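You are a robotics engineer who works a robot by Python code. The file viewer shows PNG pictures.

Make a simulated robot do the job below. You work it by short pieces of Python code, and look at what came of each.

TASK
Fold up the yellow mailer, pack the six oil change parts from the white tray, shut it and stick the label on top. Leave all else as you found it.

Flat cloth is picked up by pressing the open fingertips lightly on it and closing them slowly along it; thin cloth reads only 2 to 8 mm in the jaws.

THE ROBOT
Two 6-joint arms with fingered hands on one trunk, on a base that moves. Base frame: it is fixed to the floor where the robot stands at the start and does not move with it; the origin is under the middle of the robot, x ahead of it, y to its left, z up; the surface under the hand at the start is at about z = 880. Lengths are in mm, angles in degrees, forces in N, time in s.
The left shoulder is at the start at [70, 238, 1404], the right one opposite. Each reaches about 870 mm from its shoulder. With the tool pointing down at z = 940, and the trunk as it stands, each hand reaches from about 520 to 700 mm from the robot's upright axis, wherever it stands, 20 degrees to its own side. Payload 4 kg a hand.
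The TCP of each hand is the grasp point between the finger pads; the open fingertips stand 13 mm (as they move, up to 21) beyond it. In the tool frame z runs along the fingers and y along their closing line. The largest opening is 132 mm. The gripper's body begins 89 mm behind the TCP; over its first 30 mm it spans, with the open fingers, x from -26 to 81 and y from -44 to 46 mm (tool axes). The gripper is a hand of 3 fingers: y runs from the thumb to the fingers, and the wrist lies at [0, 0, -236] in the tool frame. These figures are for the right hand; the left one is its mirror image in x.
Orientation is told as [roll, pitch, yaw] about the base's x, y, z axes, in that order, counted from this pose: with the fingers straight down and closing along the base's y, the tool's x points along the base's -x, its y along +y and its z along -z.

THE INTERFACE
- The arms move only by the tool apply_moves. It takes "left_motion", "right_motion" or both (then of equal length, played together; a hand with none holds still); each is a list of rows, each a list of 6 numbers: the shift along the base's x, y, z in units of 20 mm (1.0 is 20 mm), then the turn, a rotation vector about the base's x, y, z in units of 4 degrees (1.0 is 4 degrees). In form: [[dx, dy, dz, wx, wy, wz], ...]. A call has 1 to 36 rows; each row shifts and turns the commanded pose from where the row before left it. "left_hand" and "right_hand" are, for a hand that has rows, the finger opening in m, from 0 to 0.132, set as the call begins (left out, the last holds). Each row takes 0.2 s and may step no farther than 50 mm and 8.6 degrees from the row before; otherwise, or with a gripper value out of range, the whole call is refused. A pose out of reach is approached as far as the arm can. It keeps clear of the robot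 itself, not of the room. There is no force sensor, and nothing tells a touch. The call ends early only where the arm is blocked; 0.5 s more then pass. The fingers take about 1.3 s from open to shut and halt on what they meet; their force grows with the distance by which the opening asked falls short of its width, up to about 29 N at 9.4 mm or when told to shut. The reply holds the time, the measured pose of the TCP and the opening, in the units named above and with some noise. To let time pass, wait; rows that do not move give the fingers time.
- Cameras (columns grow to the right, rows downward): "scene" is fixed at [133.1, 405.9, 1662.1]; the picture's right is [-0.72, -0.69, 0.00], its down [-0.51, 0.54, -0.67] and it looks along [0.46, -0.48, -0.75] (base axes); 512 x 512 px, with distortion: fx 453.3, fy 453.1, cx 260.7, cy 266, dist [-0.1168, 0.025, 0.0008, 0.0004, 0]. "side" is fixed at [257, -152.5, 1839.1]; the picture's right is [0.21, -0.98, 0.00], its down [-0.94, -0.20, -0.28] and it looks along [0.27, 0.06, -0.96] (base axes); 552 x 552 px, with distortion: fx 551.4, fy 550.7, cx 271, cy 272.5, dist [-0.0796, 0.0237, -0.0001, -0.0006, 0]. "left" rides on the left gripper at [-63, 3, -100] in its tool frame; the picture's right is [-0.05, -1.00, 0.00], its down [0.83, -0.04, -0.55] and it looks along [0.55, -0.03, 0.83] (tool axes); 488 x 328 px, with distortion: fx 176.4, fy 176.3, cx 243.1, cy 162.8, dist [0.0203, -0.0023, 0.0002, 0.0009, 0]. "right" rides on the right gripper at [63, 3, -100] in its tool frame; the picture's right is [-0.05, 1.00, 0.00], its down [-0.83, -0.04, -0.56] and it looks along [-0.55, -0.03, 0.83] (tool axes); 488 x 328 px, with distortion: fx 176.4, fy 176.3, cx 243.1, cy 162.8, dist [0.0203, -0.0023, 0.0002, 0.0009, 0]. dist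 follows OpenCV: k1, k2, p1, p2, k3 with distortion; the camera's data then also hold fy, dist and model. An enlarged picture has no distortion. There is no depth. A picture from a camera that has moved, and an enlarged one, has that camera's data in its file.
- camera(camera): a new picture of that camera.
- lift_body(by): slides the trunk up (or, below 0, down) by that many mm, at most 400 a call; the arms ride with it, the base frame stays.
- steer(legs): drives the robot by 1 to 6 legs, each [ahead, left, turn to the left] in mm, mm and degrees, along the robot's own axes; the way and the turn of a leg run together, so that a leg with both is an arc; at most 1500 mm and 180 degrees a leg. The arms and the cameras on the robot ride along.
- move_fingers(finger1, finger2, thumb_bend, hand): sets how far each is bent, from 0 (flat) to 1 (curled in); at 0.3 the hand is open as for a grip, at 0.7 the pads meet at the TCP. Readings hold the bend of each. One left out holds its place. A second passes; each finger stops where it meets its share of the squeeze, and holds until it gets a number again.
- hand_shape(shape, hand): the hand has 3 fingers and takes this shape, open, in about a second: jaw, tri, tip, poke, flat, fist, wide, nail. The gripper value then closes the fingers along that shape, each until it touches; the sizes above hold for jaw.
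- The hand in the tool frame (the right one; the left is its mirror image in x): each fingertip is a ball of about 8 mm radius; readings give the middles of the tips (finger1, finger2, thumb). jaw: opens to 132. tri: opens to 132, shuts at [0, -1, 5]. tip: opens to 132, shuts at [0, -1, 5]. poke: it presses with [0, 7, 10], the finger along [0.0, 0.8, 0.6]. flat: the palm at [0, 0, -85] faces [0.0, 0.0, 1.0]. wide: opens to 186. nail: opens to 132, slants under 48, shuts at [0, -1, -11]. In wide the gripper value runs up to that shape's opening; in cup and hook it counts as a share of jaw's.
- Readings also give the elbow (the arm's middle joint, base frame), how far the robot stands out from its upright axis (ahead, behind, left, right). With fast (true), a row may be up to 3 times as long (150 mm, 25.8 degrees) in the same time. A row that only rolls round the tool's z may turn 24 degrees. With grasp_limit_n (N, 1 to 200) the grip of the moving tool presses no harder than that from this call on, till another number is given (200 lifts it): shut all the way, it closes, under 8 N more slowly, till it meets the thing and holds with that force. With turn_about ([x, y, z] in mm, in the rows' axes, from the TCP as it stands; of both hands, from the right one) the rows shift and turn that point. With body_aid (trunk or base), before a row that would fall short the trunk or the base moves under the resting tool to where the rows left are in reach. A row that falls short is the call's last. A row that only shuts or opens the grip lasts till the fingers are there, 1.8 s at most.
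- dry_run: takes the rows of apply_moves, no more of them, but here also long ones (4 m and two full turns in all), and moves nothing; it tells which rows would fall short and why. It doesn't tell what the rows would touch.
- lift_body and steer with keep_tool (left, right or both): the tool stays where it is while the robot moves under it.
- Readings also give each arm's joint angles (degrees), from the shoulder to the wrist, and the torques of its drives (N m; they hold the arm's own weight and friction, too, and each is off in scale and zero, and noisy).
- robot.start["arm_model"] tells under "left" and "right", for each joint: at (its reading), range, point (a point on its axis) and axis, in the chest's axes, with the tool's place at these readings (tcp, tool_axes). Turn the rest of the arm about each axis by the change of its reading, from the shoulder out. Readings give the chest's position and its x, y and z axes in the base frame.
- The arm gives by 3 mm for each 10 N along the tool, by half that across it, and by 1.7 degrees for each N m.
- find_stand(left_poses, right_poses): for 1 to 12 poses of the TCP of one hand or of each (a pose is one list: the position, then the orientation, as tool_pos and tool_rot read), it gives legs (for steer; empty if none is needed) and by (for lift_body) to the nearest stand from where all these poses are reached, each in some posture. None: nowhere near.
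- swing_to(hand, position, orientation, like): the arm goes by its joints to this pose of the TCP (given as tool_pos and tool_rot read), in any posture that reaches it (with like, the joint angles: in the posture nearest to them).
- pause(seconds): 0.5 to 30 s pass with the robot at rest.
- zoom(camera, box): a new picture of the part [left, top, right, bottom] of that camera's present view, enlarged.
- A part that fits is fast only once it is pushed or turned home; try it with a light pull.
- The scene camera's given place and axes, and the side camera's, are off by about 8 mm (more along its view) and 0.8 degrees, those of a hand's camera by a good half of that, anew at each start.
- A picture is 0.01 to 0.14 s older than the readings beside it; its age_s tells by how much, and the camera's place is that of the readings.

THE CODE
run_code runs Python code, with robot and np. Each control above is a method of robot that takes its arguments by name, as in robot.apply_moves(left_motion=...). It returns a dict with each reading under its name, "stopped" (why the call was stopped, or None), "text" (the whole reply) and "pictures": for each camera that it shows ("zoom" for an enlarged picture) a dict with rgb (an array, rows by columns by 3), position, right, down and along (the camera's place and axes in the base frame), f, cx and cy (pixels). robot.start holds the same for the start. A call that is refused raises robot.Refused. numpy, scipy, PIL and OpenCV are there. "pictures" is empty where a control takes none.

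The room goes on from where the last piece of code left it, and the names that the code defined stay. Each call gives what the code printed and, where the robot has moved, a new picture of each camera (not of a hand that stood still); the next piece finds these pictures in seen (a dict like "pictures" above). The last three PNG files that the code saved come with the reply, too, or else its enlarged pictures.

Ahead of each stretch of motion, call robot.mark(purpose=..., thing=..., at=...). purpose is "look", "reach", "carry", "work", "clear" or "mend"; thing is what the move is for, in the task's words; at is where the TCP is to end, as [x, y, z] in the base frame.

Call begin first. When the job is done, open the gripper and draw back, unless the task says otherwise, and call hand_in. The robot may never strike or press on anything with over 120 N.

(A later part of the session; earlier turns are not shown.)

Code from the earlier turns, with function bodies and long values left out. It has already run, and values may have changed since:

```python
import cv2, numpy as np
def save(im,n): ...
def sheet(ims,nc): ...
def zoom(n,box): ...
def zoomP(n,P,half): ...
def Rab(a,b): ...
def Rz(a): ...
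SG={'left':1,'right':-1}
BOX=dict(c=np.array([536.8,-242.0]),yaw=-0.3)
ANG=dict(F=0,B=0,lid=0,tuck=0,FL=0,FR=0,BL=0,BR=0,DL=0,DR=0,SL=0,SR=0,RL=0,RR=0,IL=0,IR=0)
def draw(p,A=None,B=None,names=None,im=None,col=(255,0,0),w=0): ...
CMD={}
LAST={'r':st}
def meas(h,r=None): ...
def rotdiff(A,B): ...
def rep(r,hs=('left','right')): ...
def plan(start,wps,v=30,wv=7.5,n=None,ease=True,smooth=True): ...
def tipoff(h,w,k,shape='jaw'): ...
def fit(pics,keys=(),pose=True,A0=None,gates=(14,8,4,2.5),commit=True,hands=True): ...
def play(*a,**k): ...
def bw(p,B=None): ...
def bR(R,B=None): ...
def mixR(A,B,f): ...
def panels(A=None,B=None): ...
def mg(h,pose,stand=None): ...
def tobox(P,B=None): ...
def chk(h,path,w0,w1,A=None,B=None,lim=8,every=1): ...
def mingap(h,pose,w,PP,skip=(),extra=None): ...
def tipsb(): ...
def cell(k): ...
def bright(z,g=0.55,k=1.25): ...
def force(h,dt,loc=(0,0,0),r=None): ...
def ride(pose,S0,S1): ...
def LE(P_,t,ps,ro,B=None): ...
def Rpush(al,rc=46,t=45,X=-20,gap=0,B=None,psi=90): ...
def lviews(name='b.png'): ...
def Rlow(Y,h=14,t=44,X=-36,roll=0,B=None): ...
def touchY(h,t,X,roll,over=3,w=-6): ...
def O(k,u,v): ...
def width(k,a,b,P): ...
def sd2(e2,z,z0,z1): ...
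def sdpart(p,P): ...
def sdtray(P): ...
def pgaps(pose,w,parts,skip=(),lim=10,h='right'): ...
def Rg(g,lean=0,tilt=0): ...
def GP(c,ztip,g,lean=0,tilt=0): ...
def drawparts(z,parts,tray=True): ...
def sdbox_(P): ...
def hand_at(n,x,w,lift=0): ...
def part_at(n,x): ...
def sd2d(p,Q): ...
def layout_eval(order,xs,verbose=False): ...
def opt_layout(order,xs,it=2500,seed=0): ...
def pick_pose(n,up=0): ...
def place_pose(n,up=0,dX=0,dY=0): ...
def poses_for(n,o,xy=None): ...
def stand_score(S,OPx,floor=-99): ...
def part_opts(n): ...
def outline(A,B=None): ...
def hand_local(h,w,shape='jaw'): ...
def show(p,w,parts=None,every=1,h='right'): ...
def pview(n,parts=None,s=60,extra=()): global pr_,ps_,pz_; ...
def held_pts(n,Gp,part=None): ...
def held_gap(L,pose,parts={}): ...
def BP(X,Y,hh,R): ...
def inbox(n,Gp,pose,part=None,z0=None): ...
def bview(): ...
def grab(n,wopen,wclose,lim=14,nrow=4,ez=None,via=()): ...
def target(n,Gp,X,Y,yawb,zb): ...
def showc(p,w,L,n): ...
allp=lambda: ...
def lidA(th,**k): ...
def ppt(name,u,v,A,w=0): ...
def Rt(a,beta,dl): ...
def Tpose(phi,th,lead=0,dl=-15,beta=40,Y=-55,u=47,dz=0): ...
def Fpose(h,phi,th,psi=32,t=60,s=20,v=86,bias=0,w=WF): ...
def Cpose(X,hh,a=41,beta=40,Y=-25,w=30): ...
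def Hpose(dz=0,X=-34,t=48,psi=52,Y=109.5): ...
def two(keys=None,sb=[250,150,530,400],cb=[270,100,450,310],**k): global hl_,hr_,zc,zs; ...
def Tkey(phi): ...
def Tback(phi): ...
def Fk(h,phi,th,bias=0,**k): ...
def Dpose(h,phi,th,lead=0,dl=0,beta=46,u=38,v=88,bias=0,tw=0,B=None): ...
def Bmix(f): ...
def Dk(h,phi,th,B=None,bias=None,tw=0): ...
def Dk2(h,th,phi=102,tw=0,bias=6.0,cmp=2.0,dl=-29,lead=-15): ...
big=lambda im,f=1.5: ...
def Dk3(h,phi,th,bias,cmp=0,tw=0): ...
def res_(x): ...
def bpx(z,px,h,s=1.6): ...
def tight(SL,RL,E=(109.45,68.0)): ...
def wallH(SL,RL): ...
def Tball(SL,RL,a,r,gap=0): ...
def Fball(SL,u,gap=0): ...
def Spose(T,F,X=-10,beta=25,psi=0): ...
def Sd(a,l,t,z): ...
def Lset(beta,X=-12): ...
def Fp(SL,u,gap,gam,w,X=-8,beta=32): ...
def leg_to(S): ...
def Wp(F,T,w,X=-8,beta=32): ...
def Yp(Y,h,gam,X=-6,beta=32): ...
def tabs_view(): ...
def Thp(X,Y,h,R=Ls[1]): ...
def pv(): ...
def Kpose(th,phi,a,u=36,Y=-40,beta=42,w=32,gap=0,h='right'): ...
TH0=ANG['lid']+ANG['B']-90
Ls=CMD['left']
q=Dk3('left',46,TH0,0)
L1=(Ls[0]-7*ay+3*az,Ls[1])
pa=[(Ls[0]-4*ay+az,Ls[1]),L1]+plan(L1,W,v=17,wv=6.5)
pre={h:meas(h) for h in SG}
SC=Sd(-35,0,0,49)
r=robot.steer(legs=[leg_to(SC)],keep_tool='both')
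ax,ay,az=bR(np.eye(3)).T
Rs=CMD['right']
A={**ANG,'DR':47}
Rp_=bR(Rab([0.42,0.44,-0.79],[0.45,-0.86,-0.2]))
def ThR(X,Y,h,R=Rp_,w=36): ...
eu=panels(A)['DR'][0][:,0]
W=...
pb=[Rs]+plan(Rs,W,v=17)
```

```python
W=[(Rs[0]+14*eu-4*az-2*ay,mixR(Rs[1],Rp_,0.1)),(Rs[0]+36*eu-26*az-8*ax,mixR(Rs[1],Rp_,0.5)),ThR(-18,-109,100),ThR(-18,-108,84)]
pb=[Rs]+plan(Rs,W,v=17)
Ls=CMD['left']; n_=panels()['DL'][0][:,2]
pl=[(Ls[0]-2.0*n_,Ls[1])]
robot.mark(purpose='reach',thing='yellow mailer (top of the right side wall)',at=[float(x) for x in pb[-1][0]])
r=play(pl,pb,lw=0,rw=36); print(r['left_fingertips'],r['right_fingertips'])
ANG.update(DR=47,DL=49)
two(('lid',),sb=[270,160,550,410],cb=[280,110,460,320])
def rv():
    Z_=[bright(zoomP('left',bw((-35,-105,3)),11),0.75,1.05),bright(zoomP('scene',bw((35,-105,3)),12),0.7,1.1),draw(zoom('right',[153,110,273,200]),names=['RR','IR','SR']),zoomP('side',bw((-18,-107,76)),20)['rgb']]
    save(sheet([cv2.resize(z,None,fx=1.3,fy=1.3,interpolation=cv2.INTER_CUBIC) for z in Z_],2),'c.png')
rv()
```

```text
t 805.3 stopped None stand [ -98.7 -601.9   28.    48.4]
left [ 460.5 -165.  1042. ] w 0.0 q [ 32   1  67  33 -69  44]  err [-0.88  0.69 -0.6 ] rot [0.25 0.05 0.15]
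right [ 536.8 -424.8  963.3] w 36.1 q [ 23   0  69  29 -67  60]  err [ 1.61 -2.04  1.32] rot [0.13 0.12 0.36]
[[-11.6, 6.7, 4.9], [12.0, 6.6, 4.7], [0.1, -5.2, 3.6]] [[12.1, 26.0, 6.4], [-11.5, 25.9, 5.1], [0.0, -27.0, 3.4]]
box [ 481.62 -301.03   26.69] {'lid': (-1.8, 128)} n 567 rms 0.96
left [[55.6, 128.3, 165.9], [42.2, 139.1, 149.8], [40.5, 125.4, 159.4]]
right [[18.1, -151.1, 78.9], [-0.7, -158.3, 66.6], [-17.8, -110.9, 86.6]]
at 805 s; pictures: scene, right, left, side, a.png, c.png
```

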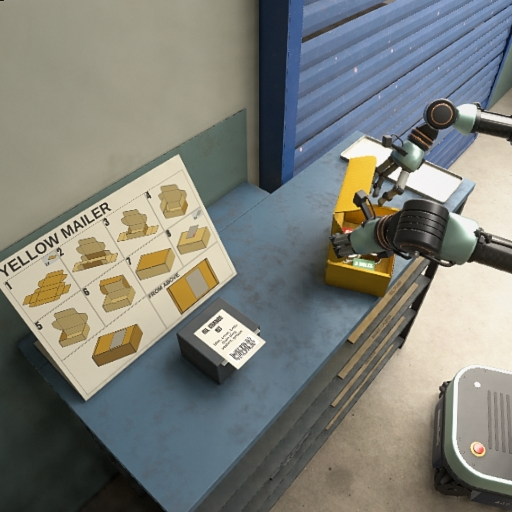

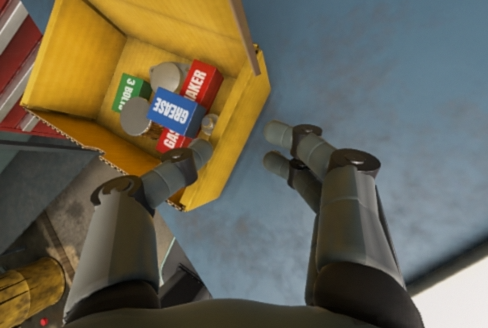

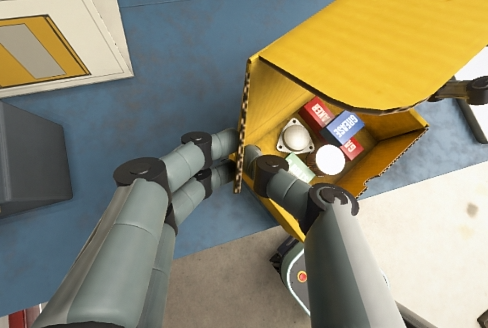

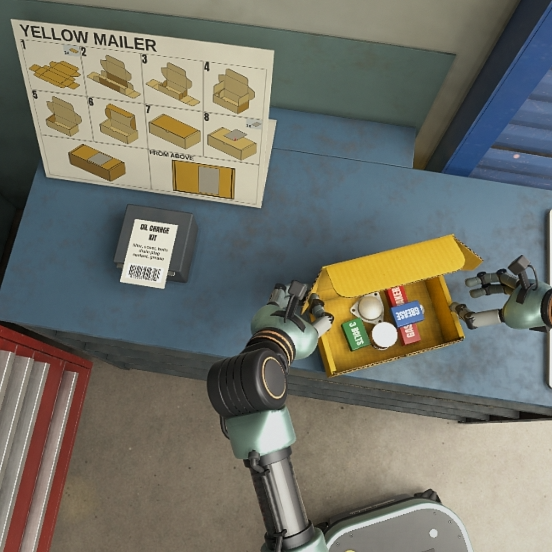

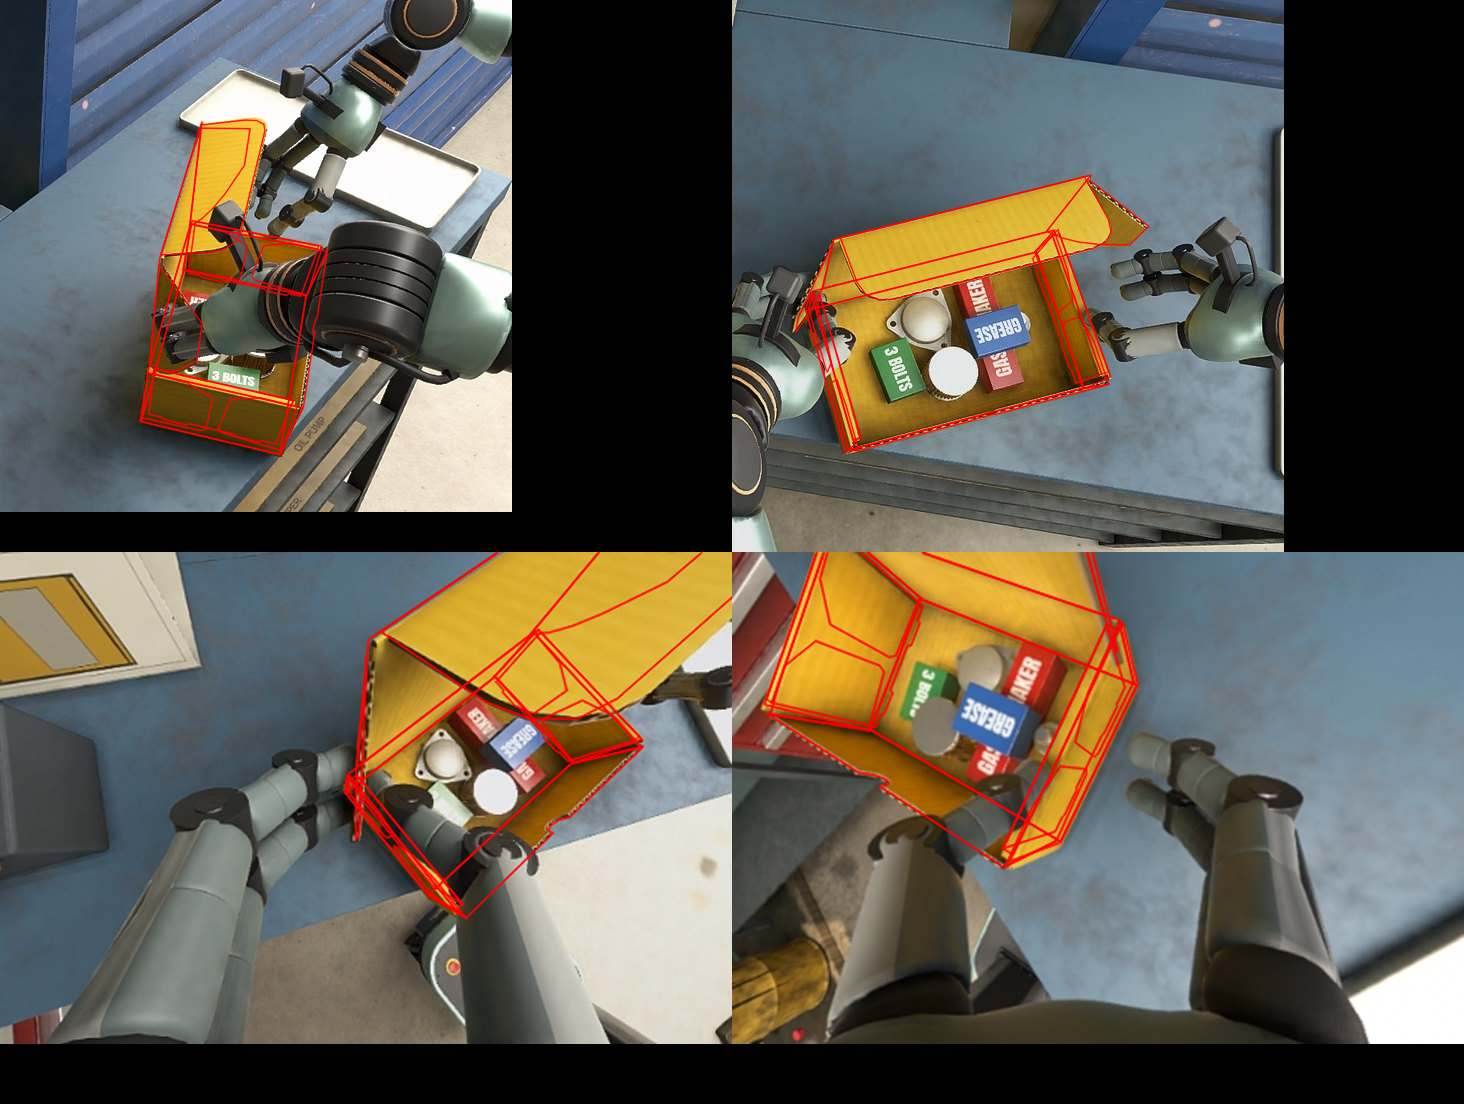

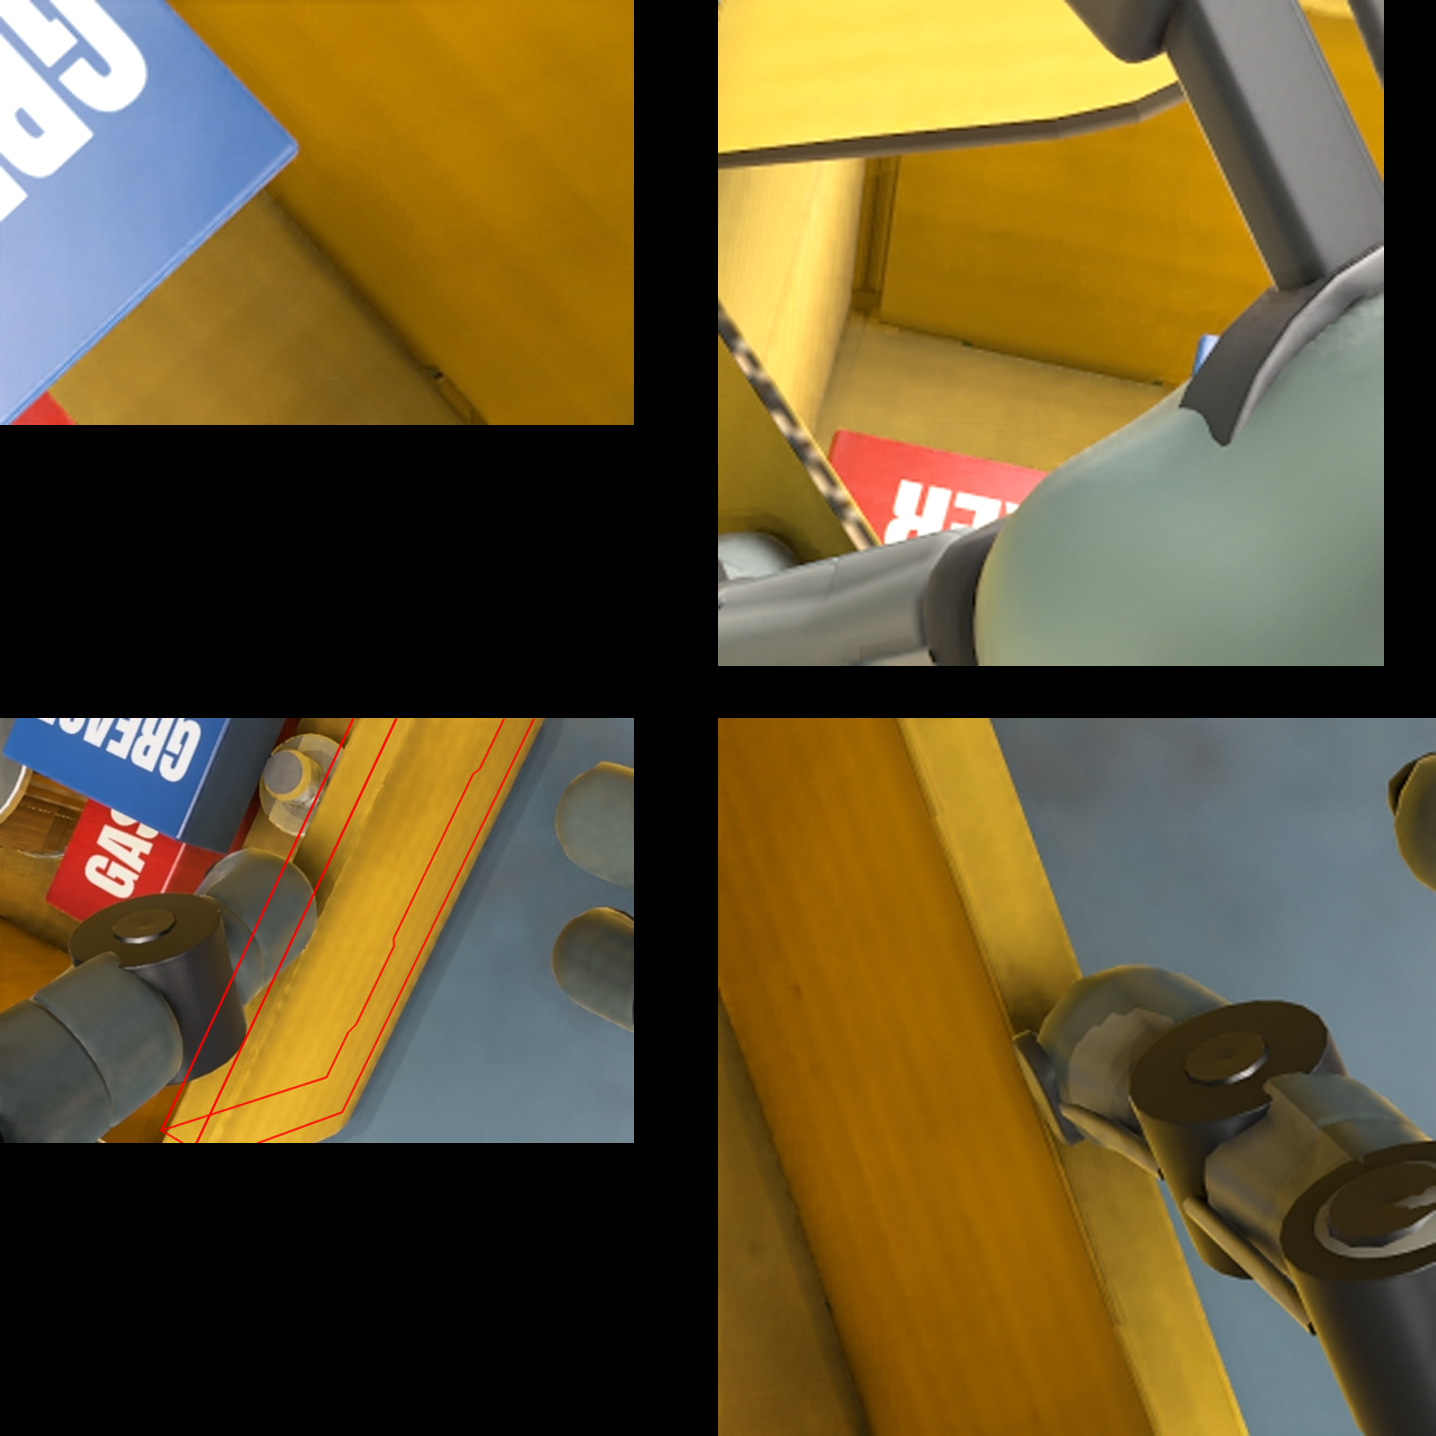

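```python
Rs=CMD['right']; tq0=np.array(LAST['r']['right_joint torques'])
pb=[(Rs[0]-az*a+ay*b,Rs[1]) for a,b in ((2,1),(6,1.5),(11,1.5),(16,1.5),(20,1.5),(20,1.5))]
robot.mark(purpose='work',thing='yellow mailer (press the right inner wall down into its slots)',at=[float(x) for x in pb[-1][0]])
r=play(None,pb); tipsb(); print(r['right_fingertips']); print(force('right',np.array(r['right_joint torques'])-tq0)); rv()
```

```text
t 806.7 stopped None stand [ -98.7 -601.9   28.    49.1]
left [ 458.9 -166.8 1043.3] w 0.0 q [ 32   0  66  33 -68  44]  err [-2.48 -1.11  0.7 ] rot [0.32 0.04 0.32]
right [ 535.6 -421.   955.1] w 37.5 q [ 24   1  65  31 -64  58]  err [ 1.09  0.43 13.12] rot [1.16 0.04 0.42]
left [[53.4, 127.5, 167.2], [39.9, 138.2, 151.1], [38.2, 124.6, 160.7]]
right [[18.8, -147.1, 70.7], [0.1, -154.1, 58.1], [-17.7, -105.3, 77.8]]
[[12.1, 26.0, 6.4], [-11.5, 25.9, 5.1], [-0.4, -28.5, 4.7]]
(array([  5.5,   6.6, -26.6]), array([-11.3,   0.5,   0. ,  -9.3,  -2.2,  -0.8,   0. ]))
at 807 s; pictures: scene, right, side, c.png
```

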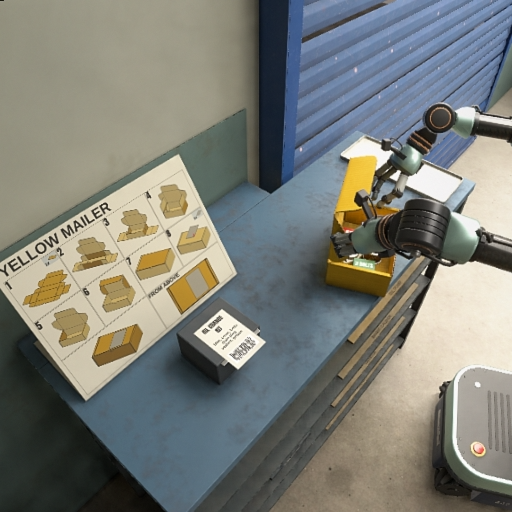

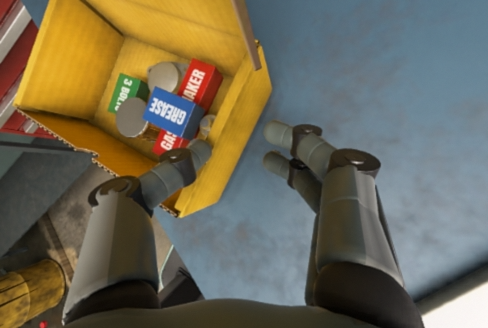

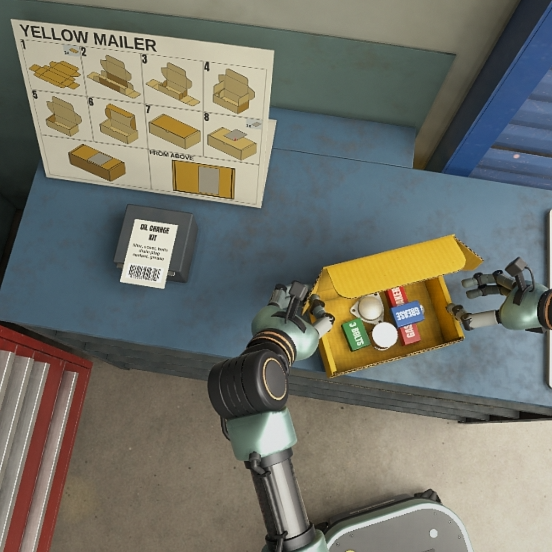

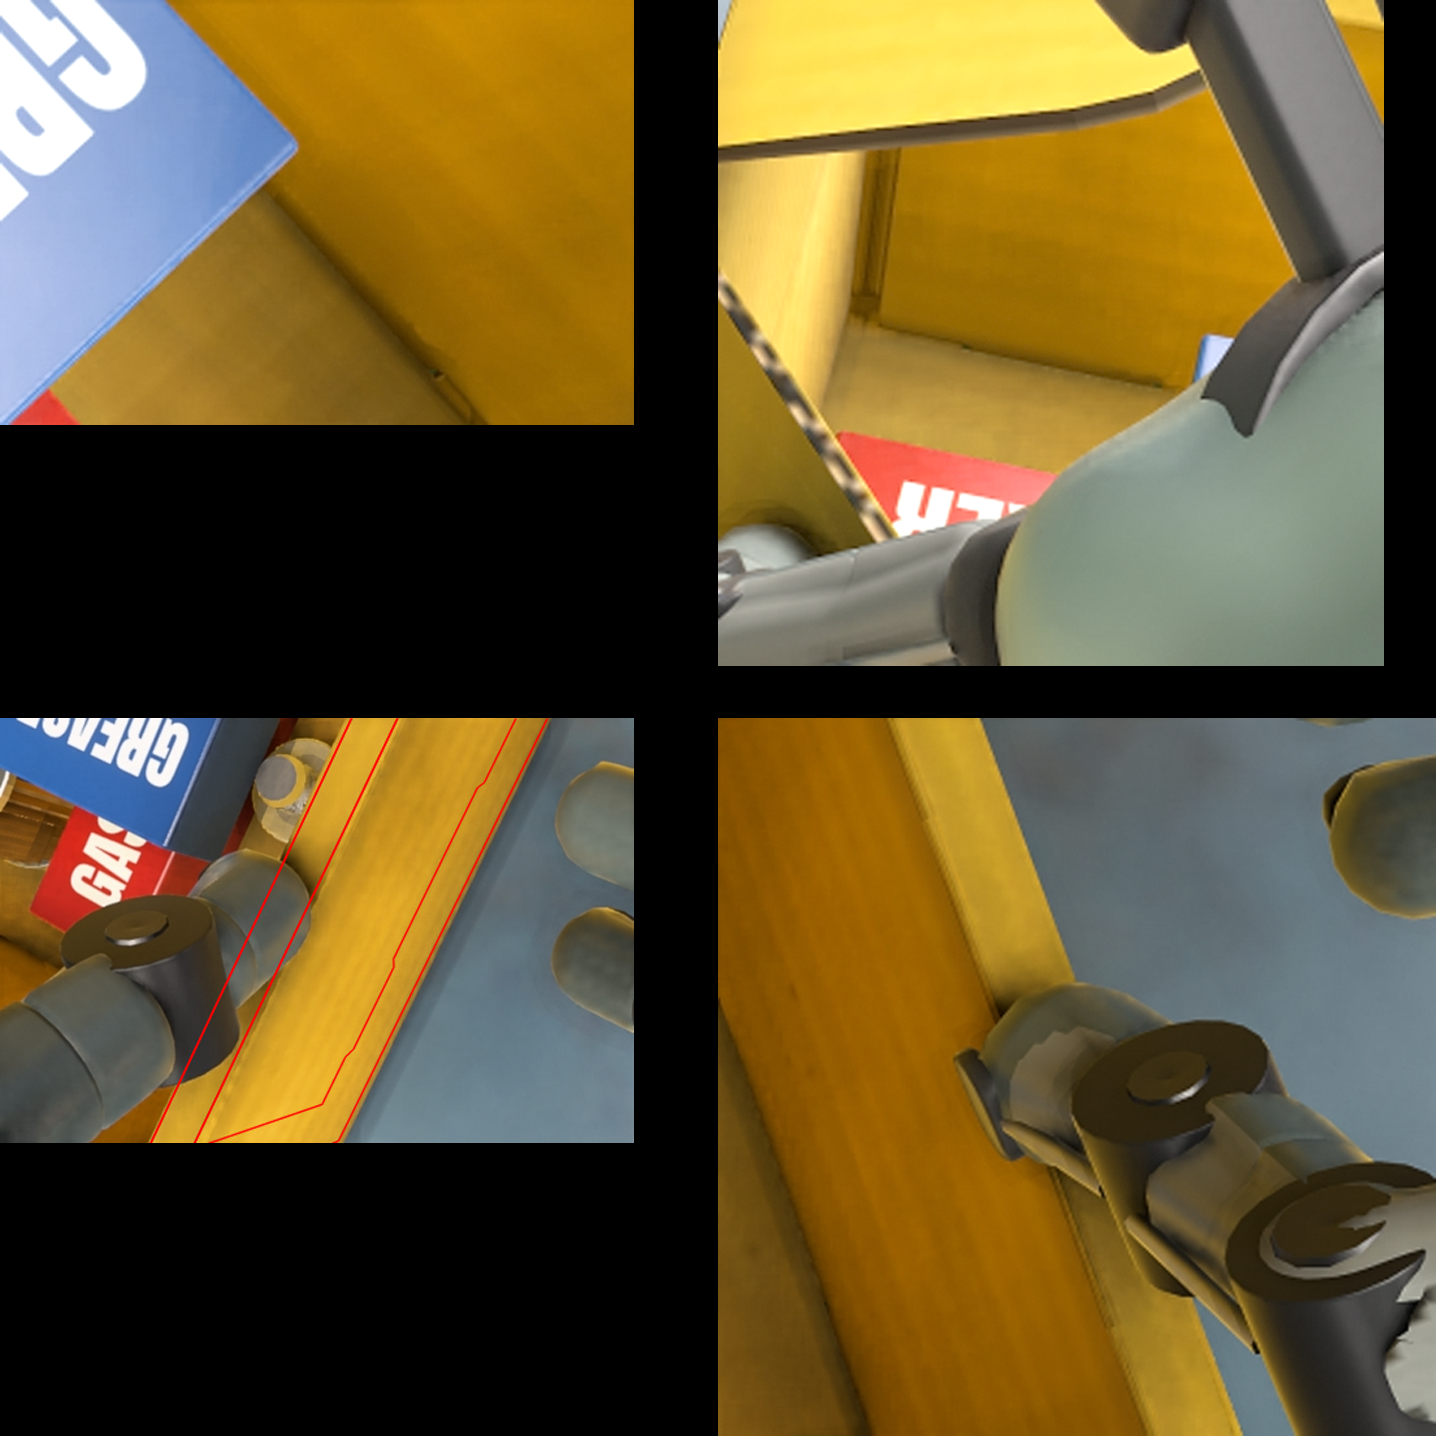

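```python
a_,b_=fit([zoom('side',[270,160,550,410]),zoom('scene',[280,110,460,320])],keys=('lid','DR'),commit=False)
ANG.update(DR=46); TH0=ANG['lid']+ANG['B']-90
Rs=CMD['right']; q=Dk3('right',48,TH0,0); q=(q[0]-np.array([1.0,-1.0,0.5]),q[1]); eu=panels()['DR'][0][:,0]
R1=(Rs[0]+20*az-1*ay,Rs[1])
W=[(R1[0]+24*az-4*ay,Rs[1]),(q[0]+40*eu-26*az-6*ax,mixR(Rs[1],q[1],0.6)),(q[0]+24*eu-4*az,q[1]),q]
pb=[(Rs[0]+7*az-0.5*ay,Rs[1]),R1]+plan(R1,W,v=18)
chk('right',pb,36,36,lim=16)
robot.mark(purpose='reach',thing='dust flaps of the lid',at=[float(x) for x in pb[-1][0]])
assert min(mingap('right',p,36,panels()) for p in pb[2:])>6
r=play(None,pb)
two(('lid','DR'),sb=[270,160,550,410],cb=[280,110,460,320])
```

```text
box [ 480.43 -301.13   26.98] {'lid': (-1.9, 126), 'DR': (47.7, 36)} n 556 rms 0.92
0 [  -7 -132   69] 36 (23, [24, 0, 65, 30, -63, 59]) [(-9.8, 'RR', 'thtip', 6, -17), (-9.4, 'IR', 'thtip', 0, -17), (-3.9, 'SR', 'thtip', 69, -17)]
1 [  -7 -132   82] 36 (23, [24, 1, 67, 29, -66, 60]) [(2.9, 'IR', 'thtip', -12, -17), (2.9, 'RR', 'thtip', 6, -17), (4.4, 'SR', 'thtip', 82, -17)]
2 [  -7 -133   90] 36 (23, [24, 1, 69, 29, -67, 61]) [(10.6, 'RR', 'thtip', 6, -17), (10.7, 'IR', 'thtip', -20, -17), (11.6, 'SR', 'thtip', 90, -17)]
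3 [  -7 -136  104] 36 (24, [24, 1, 72, 29, -69, 62]) []
4 [  -4 -142  117] 36 (25, [23, 2, 74, 30, -70, 60]) [(11.7, 'DR', 'f1tip', 74, 42)]
5 [   2 -151  128] 36 (26, [24, 4, 74, 33, -70, 56]) [(12.2, 'DR', 'f1tip', 75, 55)]
6 [   9 -156  139] 36 (27, [25, 5, 74, 34, -70, 53]) []
7 [  17 -152  152] 36 (27, [26, 4, 74, 35, -70, 50]) [(15.2, 'DR', 'f1tip', 64, 82)]
8 [  27 -144  160] 36 (26, [27, 4, 73, 35, -69, 47]) [(14.8, 'DR', 'f1tip', 50, 91)]
9 [  37 -134  162] 36 (25, [30, 2, 70, 34, -68, 47]) [(13.8, 'DR', 'f2tip', 53, 77)]
10 [  43 -128  162] 36 (24, [31, 2, 68, 33, -68, 47]) [(13.4, 'DR', 'f2tip', 45, 78)]
t 809.3 stopped None stand [ -98.7 -601.9   28.    48.6]
left [ 461.4 -166.5 1042.4] w 0.0 q [ 32   1  67  33 -69  44]  err [ 0.02 -0.81 -0.2 ] rot [0.27 0.15 0.35]
right [ 576.9 -394.2 1042.8] w 36.6 q [ 30   1  70  32 -69  47]  err [-0.47  2.    0.42] rot [-0.04 -0.04  0.21]
box [ 481.86 -301.89   27.03] {'lid': (-2.4, 120), 'DR': (48.7, 25)} n 571 rms 0.93
left [[56.7, 127.2, 166.3], [43.2, 138.0, 150.2], [40.5, 122.8, 159.7]]
right [[69.9, -136.3, 164.7], [55.8, -147.4, 149.4], [26.7, -103.3, 161.4]]
at 809 s; pictures: scene, right, side, a.png
```

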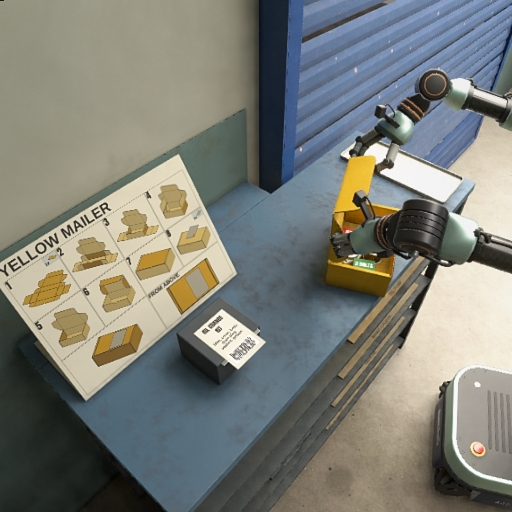

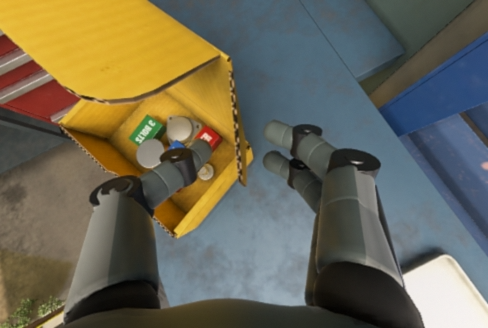

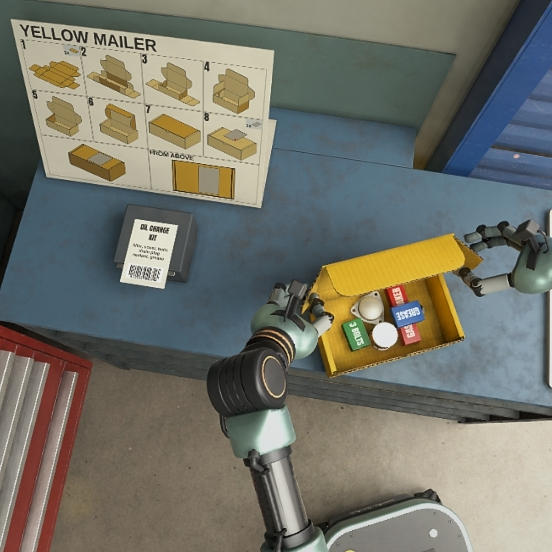

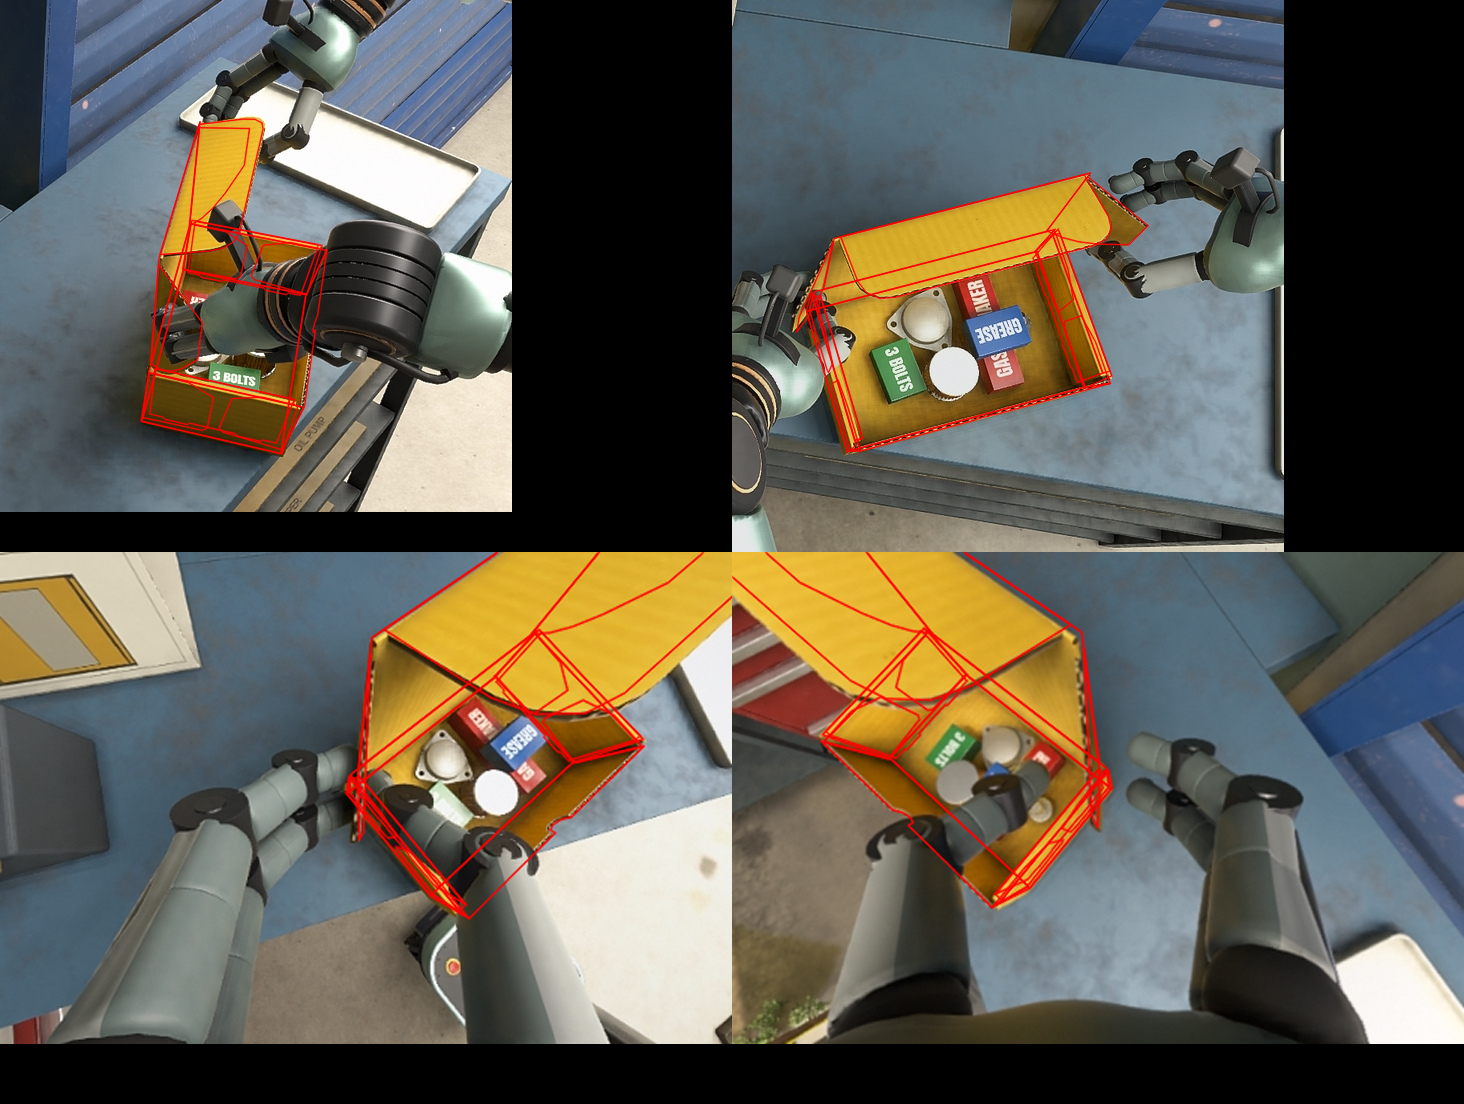

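```python
robot.mark(purpose='work',thing='dust flaps of the lid',at=[float(x) for x in Dk2('right',6,100)[0]])
r=play(None,[CMD['right']],rw=0); print(r['right_fingertips'])
PIN={}
for h,nm,sg in (('left','DL',1),('right','DR',-1)):
    Rp,o,_=panels()[nm]; pm=meas(h); P=Rp.T@(pm[0]+pm[1]@[0,0,4.3]-o); Pc=Rp.T@(CMD[h][0]+CMD[h][1]@[0,0,4.3]-o); PIN[h]=(P[0],-sg*P[1]); print(h,np.round(P,1),np.round(Pc,1))
def Dq(h,phi,th,bias,cmp=-1,tw=0,u=None,v=None,B=None):
    f=lambda ys:float(np.interp(phi,[48,75,96,102],ys)); k=1-cmp/96.
    return Dpose(h,phi,th,f([2,-5,-12,-14]),f([-2,-15,-26,-28]),u=(u or PIN[h][0])*k,v=(v or PIN[h][1])*k,bias=bias,tw=tw,B=B)
KS=[(60,-4,1,0),(74,-3,2.5,0),(88,1,4,-0.5),(100,8,5.5,-1)]
P={h:plan(CMD[h],[Dq(h,*k) for k in KS],n=9) for h in SG}
print([mg('left',x)[0] for x in P['left']],[mg('right',x)[0] for x in P['right']])
for h in SG: print(h,[np.round(tobox(p[0])).astype(int).tolist() for p in [CMD[h]]+P[h]])
```

```text
t 811.4 stopped None stand [ -98.7 -601.9   28.    48.7]
left [ 461.2 -166.7 1042.5] w 0.0 q [ 32   1  67  33 -69  44]  err [-0.18 -1.01 -0.1 ] rot [0.27 0.15 0.35]
right [ 577.1 -394.6 1043.2] w 1.0 q [ 30   1  70  32 -68  47]  err [-0.27  1.6   0.82] rot [-0.04 -0.04  0.21]
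[[12.7, 7.3, 4.7], [-11.9, 9.6, 5.4], [0.5, -8.3, 4.6]]
left [ 38.1 -87.6  -0.2] [ 38.2 -87.7  -1.2]
right [35.8 88.3  3.2] [37.2 87.4  2.3]
[23, 22, 21, 20, 20, 18, 15, 12, 10] [24, 23, 23, 22, 21, 21, 19, 16, 14]
left [[44, 131, 162], [43, 129, 163], [40, 125, 163], [38, 120, 163], [35, 115, 162], [31, 109, 162], [27, 103, 160], [22, 98, 159], [18, 94, 156], [15, 92, 155]]
right [[42, -127, 162], [42, -126, 163], [41, -123, 163], [40, -118, 163], [37, -113, 163], [33, -108, 162], [29, -102, 161], [24, -98, 159], [20, -94, 157], [17, -93, 156]]
at 812 s; pictures: scene, right, side
```

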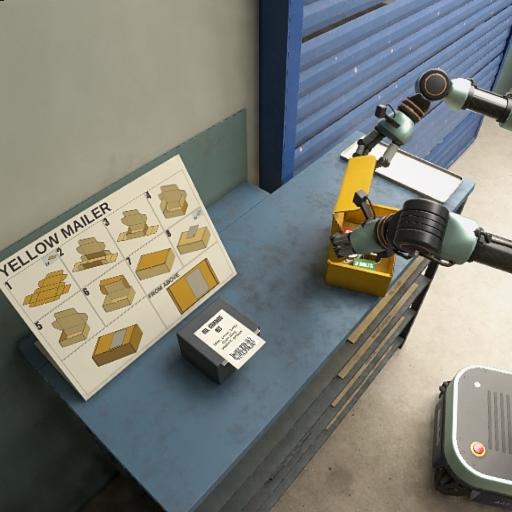

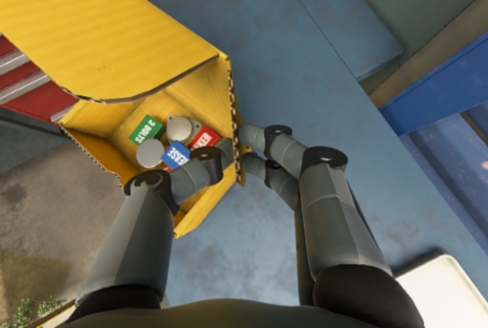

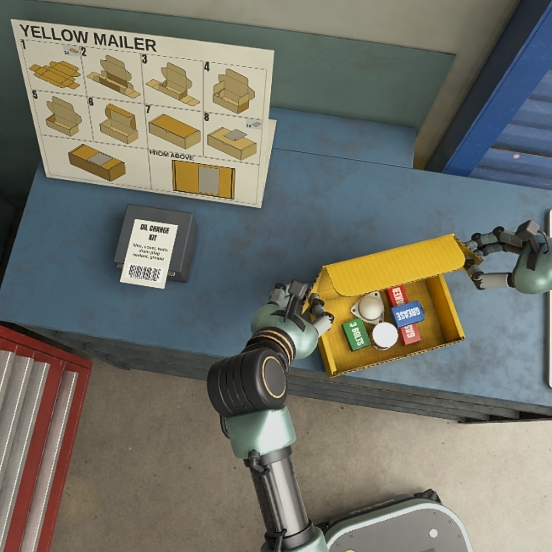

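```python
PIN={'left':(38.1,87.6),'right':(36.5,88.0)}
KS=[(60,-4,1,0),(74,-3,2.5,0),(88,1,4,0),(99,8,5.5,0),(102,17,6,0,2)]
P={h:plan(CMD[h],[Dq(h,*k) for k in KS],n=11) for h in SG}
print([mg('left',x)[0] for x in P['left']],[mg('right',x)[0] for x in P['right']])
r=play(left=P['left'],right=P['right'])
ANG.update(lid=17,DL=97,DR=99)
two(('lid',),sb=[260,170,550,450],cb=[280,130,460,330])
```

```text
[23, 22, 21, 21, 20, 19, 16, 13, 10, 9, 9] [24, 23, 23, 22, 22, 21, 19, 16, 13, 13, 13]
t 814.3 stopped None stand [ -98.7 -601.9   28.    48.4]
left [ 438.1 -209.3 1029.6] w 0.9 q [ 10  -5  83  39 -41  53]  err [-5.71 10.19  4.73] rot [ 1.23 -0.    2.58]
right [ 533.9 -389.5 1029.1] w 4.4 q [ 10  -4  84  38 -40  54]  err [ 6.28 -8.77  3.39] rot [-0.72 -1.   -2.04]
box [ 481.8  -303.99   27.38] {'lid': (16.0, 144)} n 547 rms 1.01
left [[19.0, 111.3, 155.2], [6.1, 111.2, 134.8], [5.1, 96.8, 149.1]]
right [[20.1, -107.3, 155.7], [8.3, -107.6, 134.9], [7.3, -93.0, 148.8]]
at 814 s; pictures: scene, right, left, side, a.png
```

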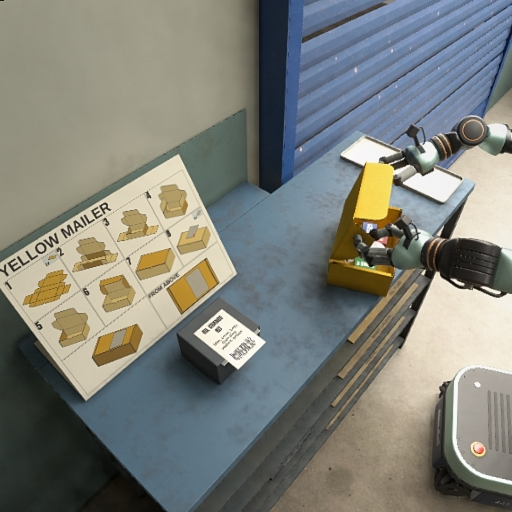

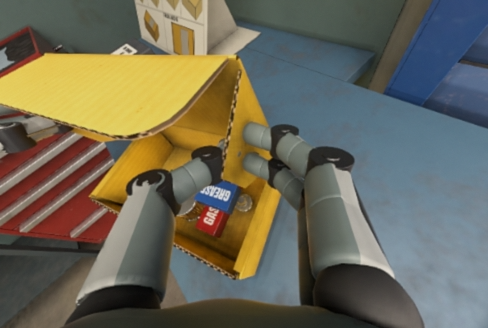

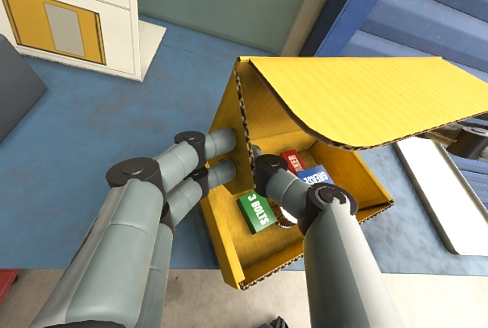

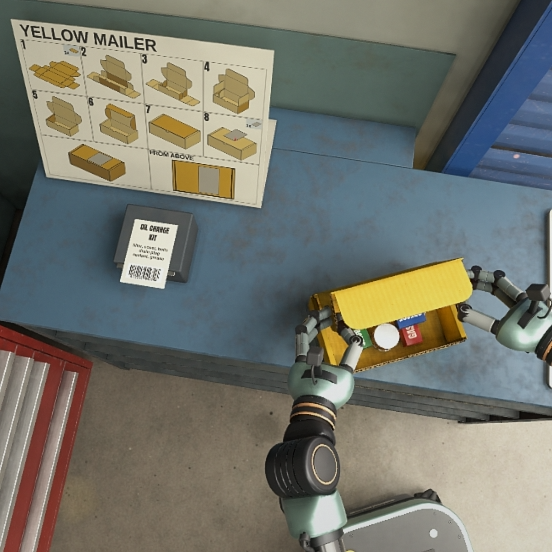

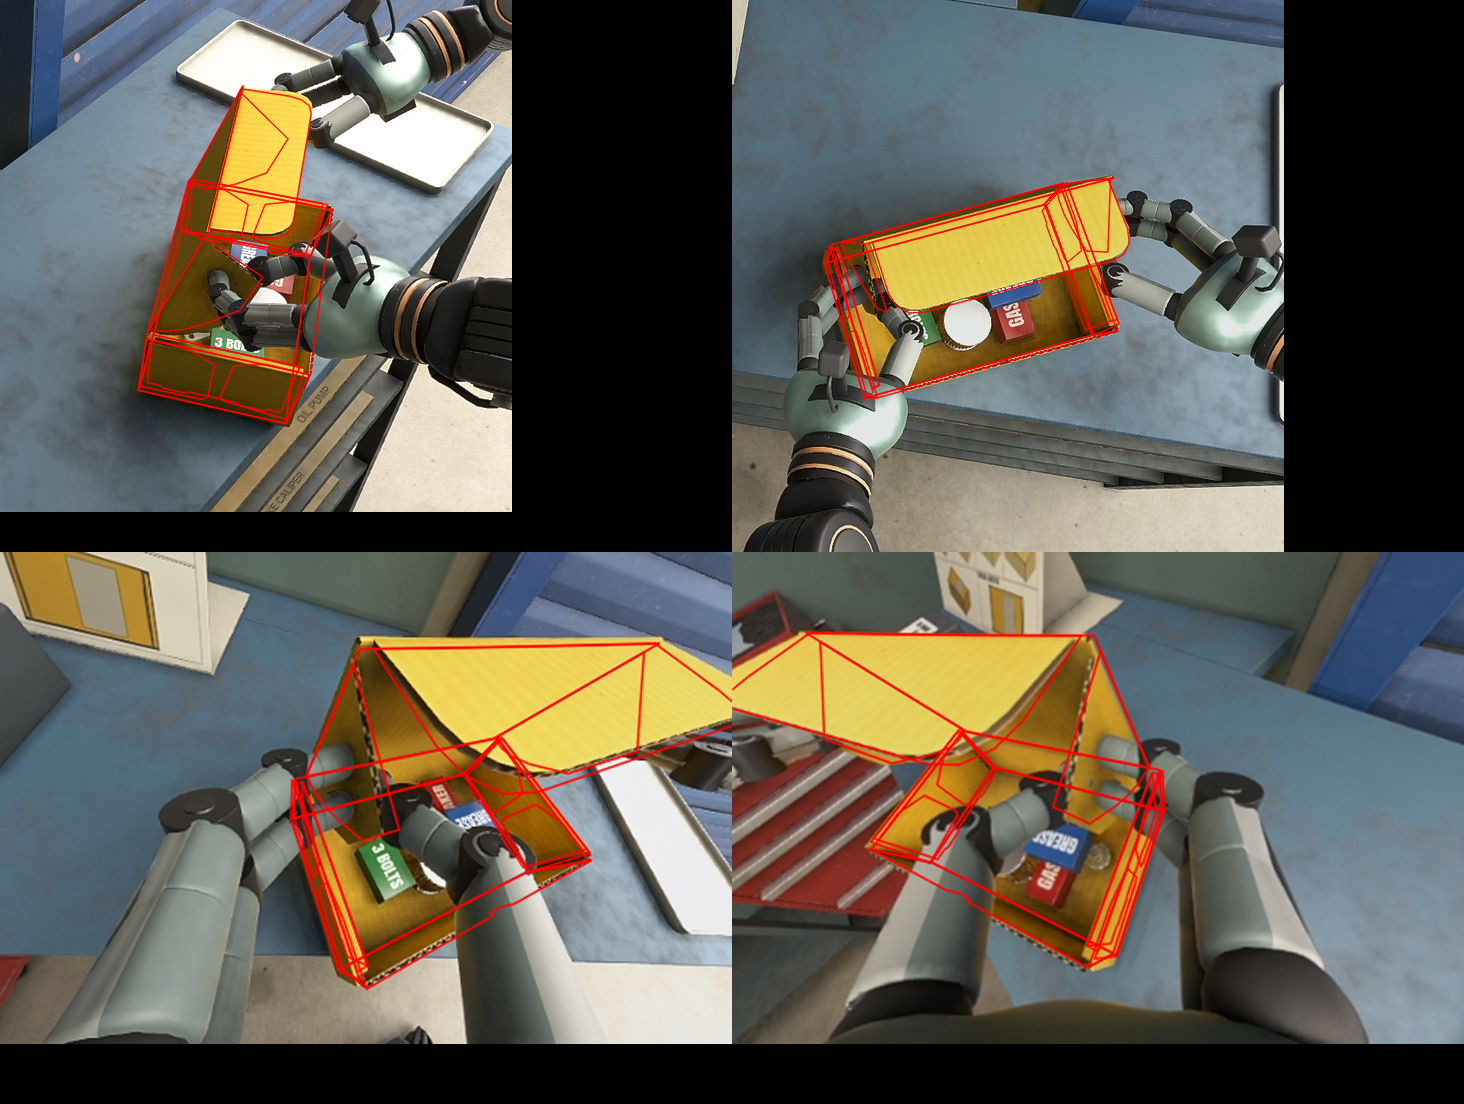

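```python
ANG.update(DL=92,DR=94)
def pinerr():
    for h,nm,sg in (('left','DL',1),('right','DR',-1)):
        Rp,o,_=panels()[nm]; pm=meas(h); P=Rp.T@(pm[0]+pm[1]@[0,0,4.3]-o); Pc=Rp.T@(CMD[h][0]+CMD[h][1]@[0,0,4.3]-o); print(h,'pin',np.round(P,1),'cmd',np.round(Pc,1),'r',round(np.hypot(*P[:2]),1),round(np.hypot(*Pc[:2]),1))
pinerr()
BOX.update(c=np.array([481.8,-303.0]),yaw=27.2)
P={h:plan(CMD[h],[Dq(h,102,26,6.5,-0.5,3.5),Dq(h,102,36,6.5,-1,5.5)],n=5) for h in SG}
print([mg('left',x)[0] for x in P['left']],[mg('right',x)[0] for x in P['right']])
robot.mark(purpose='work',thing='lid with its dust flaps',at=[float(v) for v in Dq('right',102,50,5,-1,9)[0]])
r=play(left=P['left'],right=P['right'])
ANG.update(lid=35,DL=93,DR=94)
two(('lid',),sb=[260,170,550,450],cb=[280,130,460,330]); pinerr()
save(sheet([cv2.resize(z['rgb'],None,fx=1.3,fy=1.3,interpolation=cv2.INTER_CUBIC) for z in (zoom('left',[165,100,325,300]),zoom('right',[170,100,330,300]),zoomP('scene',bw((10,108,70)),32),zoomP('side',bw((10,-108,70)),40))],2),'b.png')
```

```text
left pin [ 38.3 -90.3  -1.1] cmd [ 39.6 -85.6  10.7] r 98.1 94.4
right pin [36.5 89.2  2. ] cmd [39.7 86.4 12.6] r 96.4 95.1
[9, 9, 9, 10, 10] [13, 13, 14, 14, 14]
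t 815.8 stopped None stand [ -98.7 -601.9   28.    49.1]
left [ 417.7 -221.4 1007.8] w 0.9 q [  4  -5  76  77 -26   8]  err [-6.85  9.71  7.27] rot [ 0.65 -0.55  3.16]
right [ 513.6 -400.  1009.1] w 4.4 q [  4  -4  77  78 -26   8]  err [ 5.6  -8.78  7.31] rot [ 0.2  -0.89 -2.37]
box [ 481.5  -307.39   27.21] {'lid': (35.3, 150)} n 526 rms 0.85
left [[-5.6, 114.4, 136.7], [-11.1, 113.0, 114.2], [-16.5, 98.5, 127.2]]
right [[-3.0, -104.5, 139.0], [-7.5, -104.8, 115.0], [-13.5, -90.1, 128.9]]
left pin [ 35.9 -92.8  -3.1] cmd [ 39.4 -85.8   8.7] r 99.5 94.4
right pin [32.8 91.8  5.1] cmd [38.5 86.3 15.3] r 97.5 94.5
at 816 s; pictures: scene, right, left, side, a.png, b.png
```

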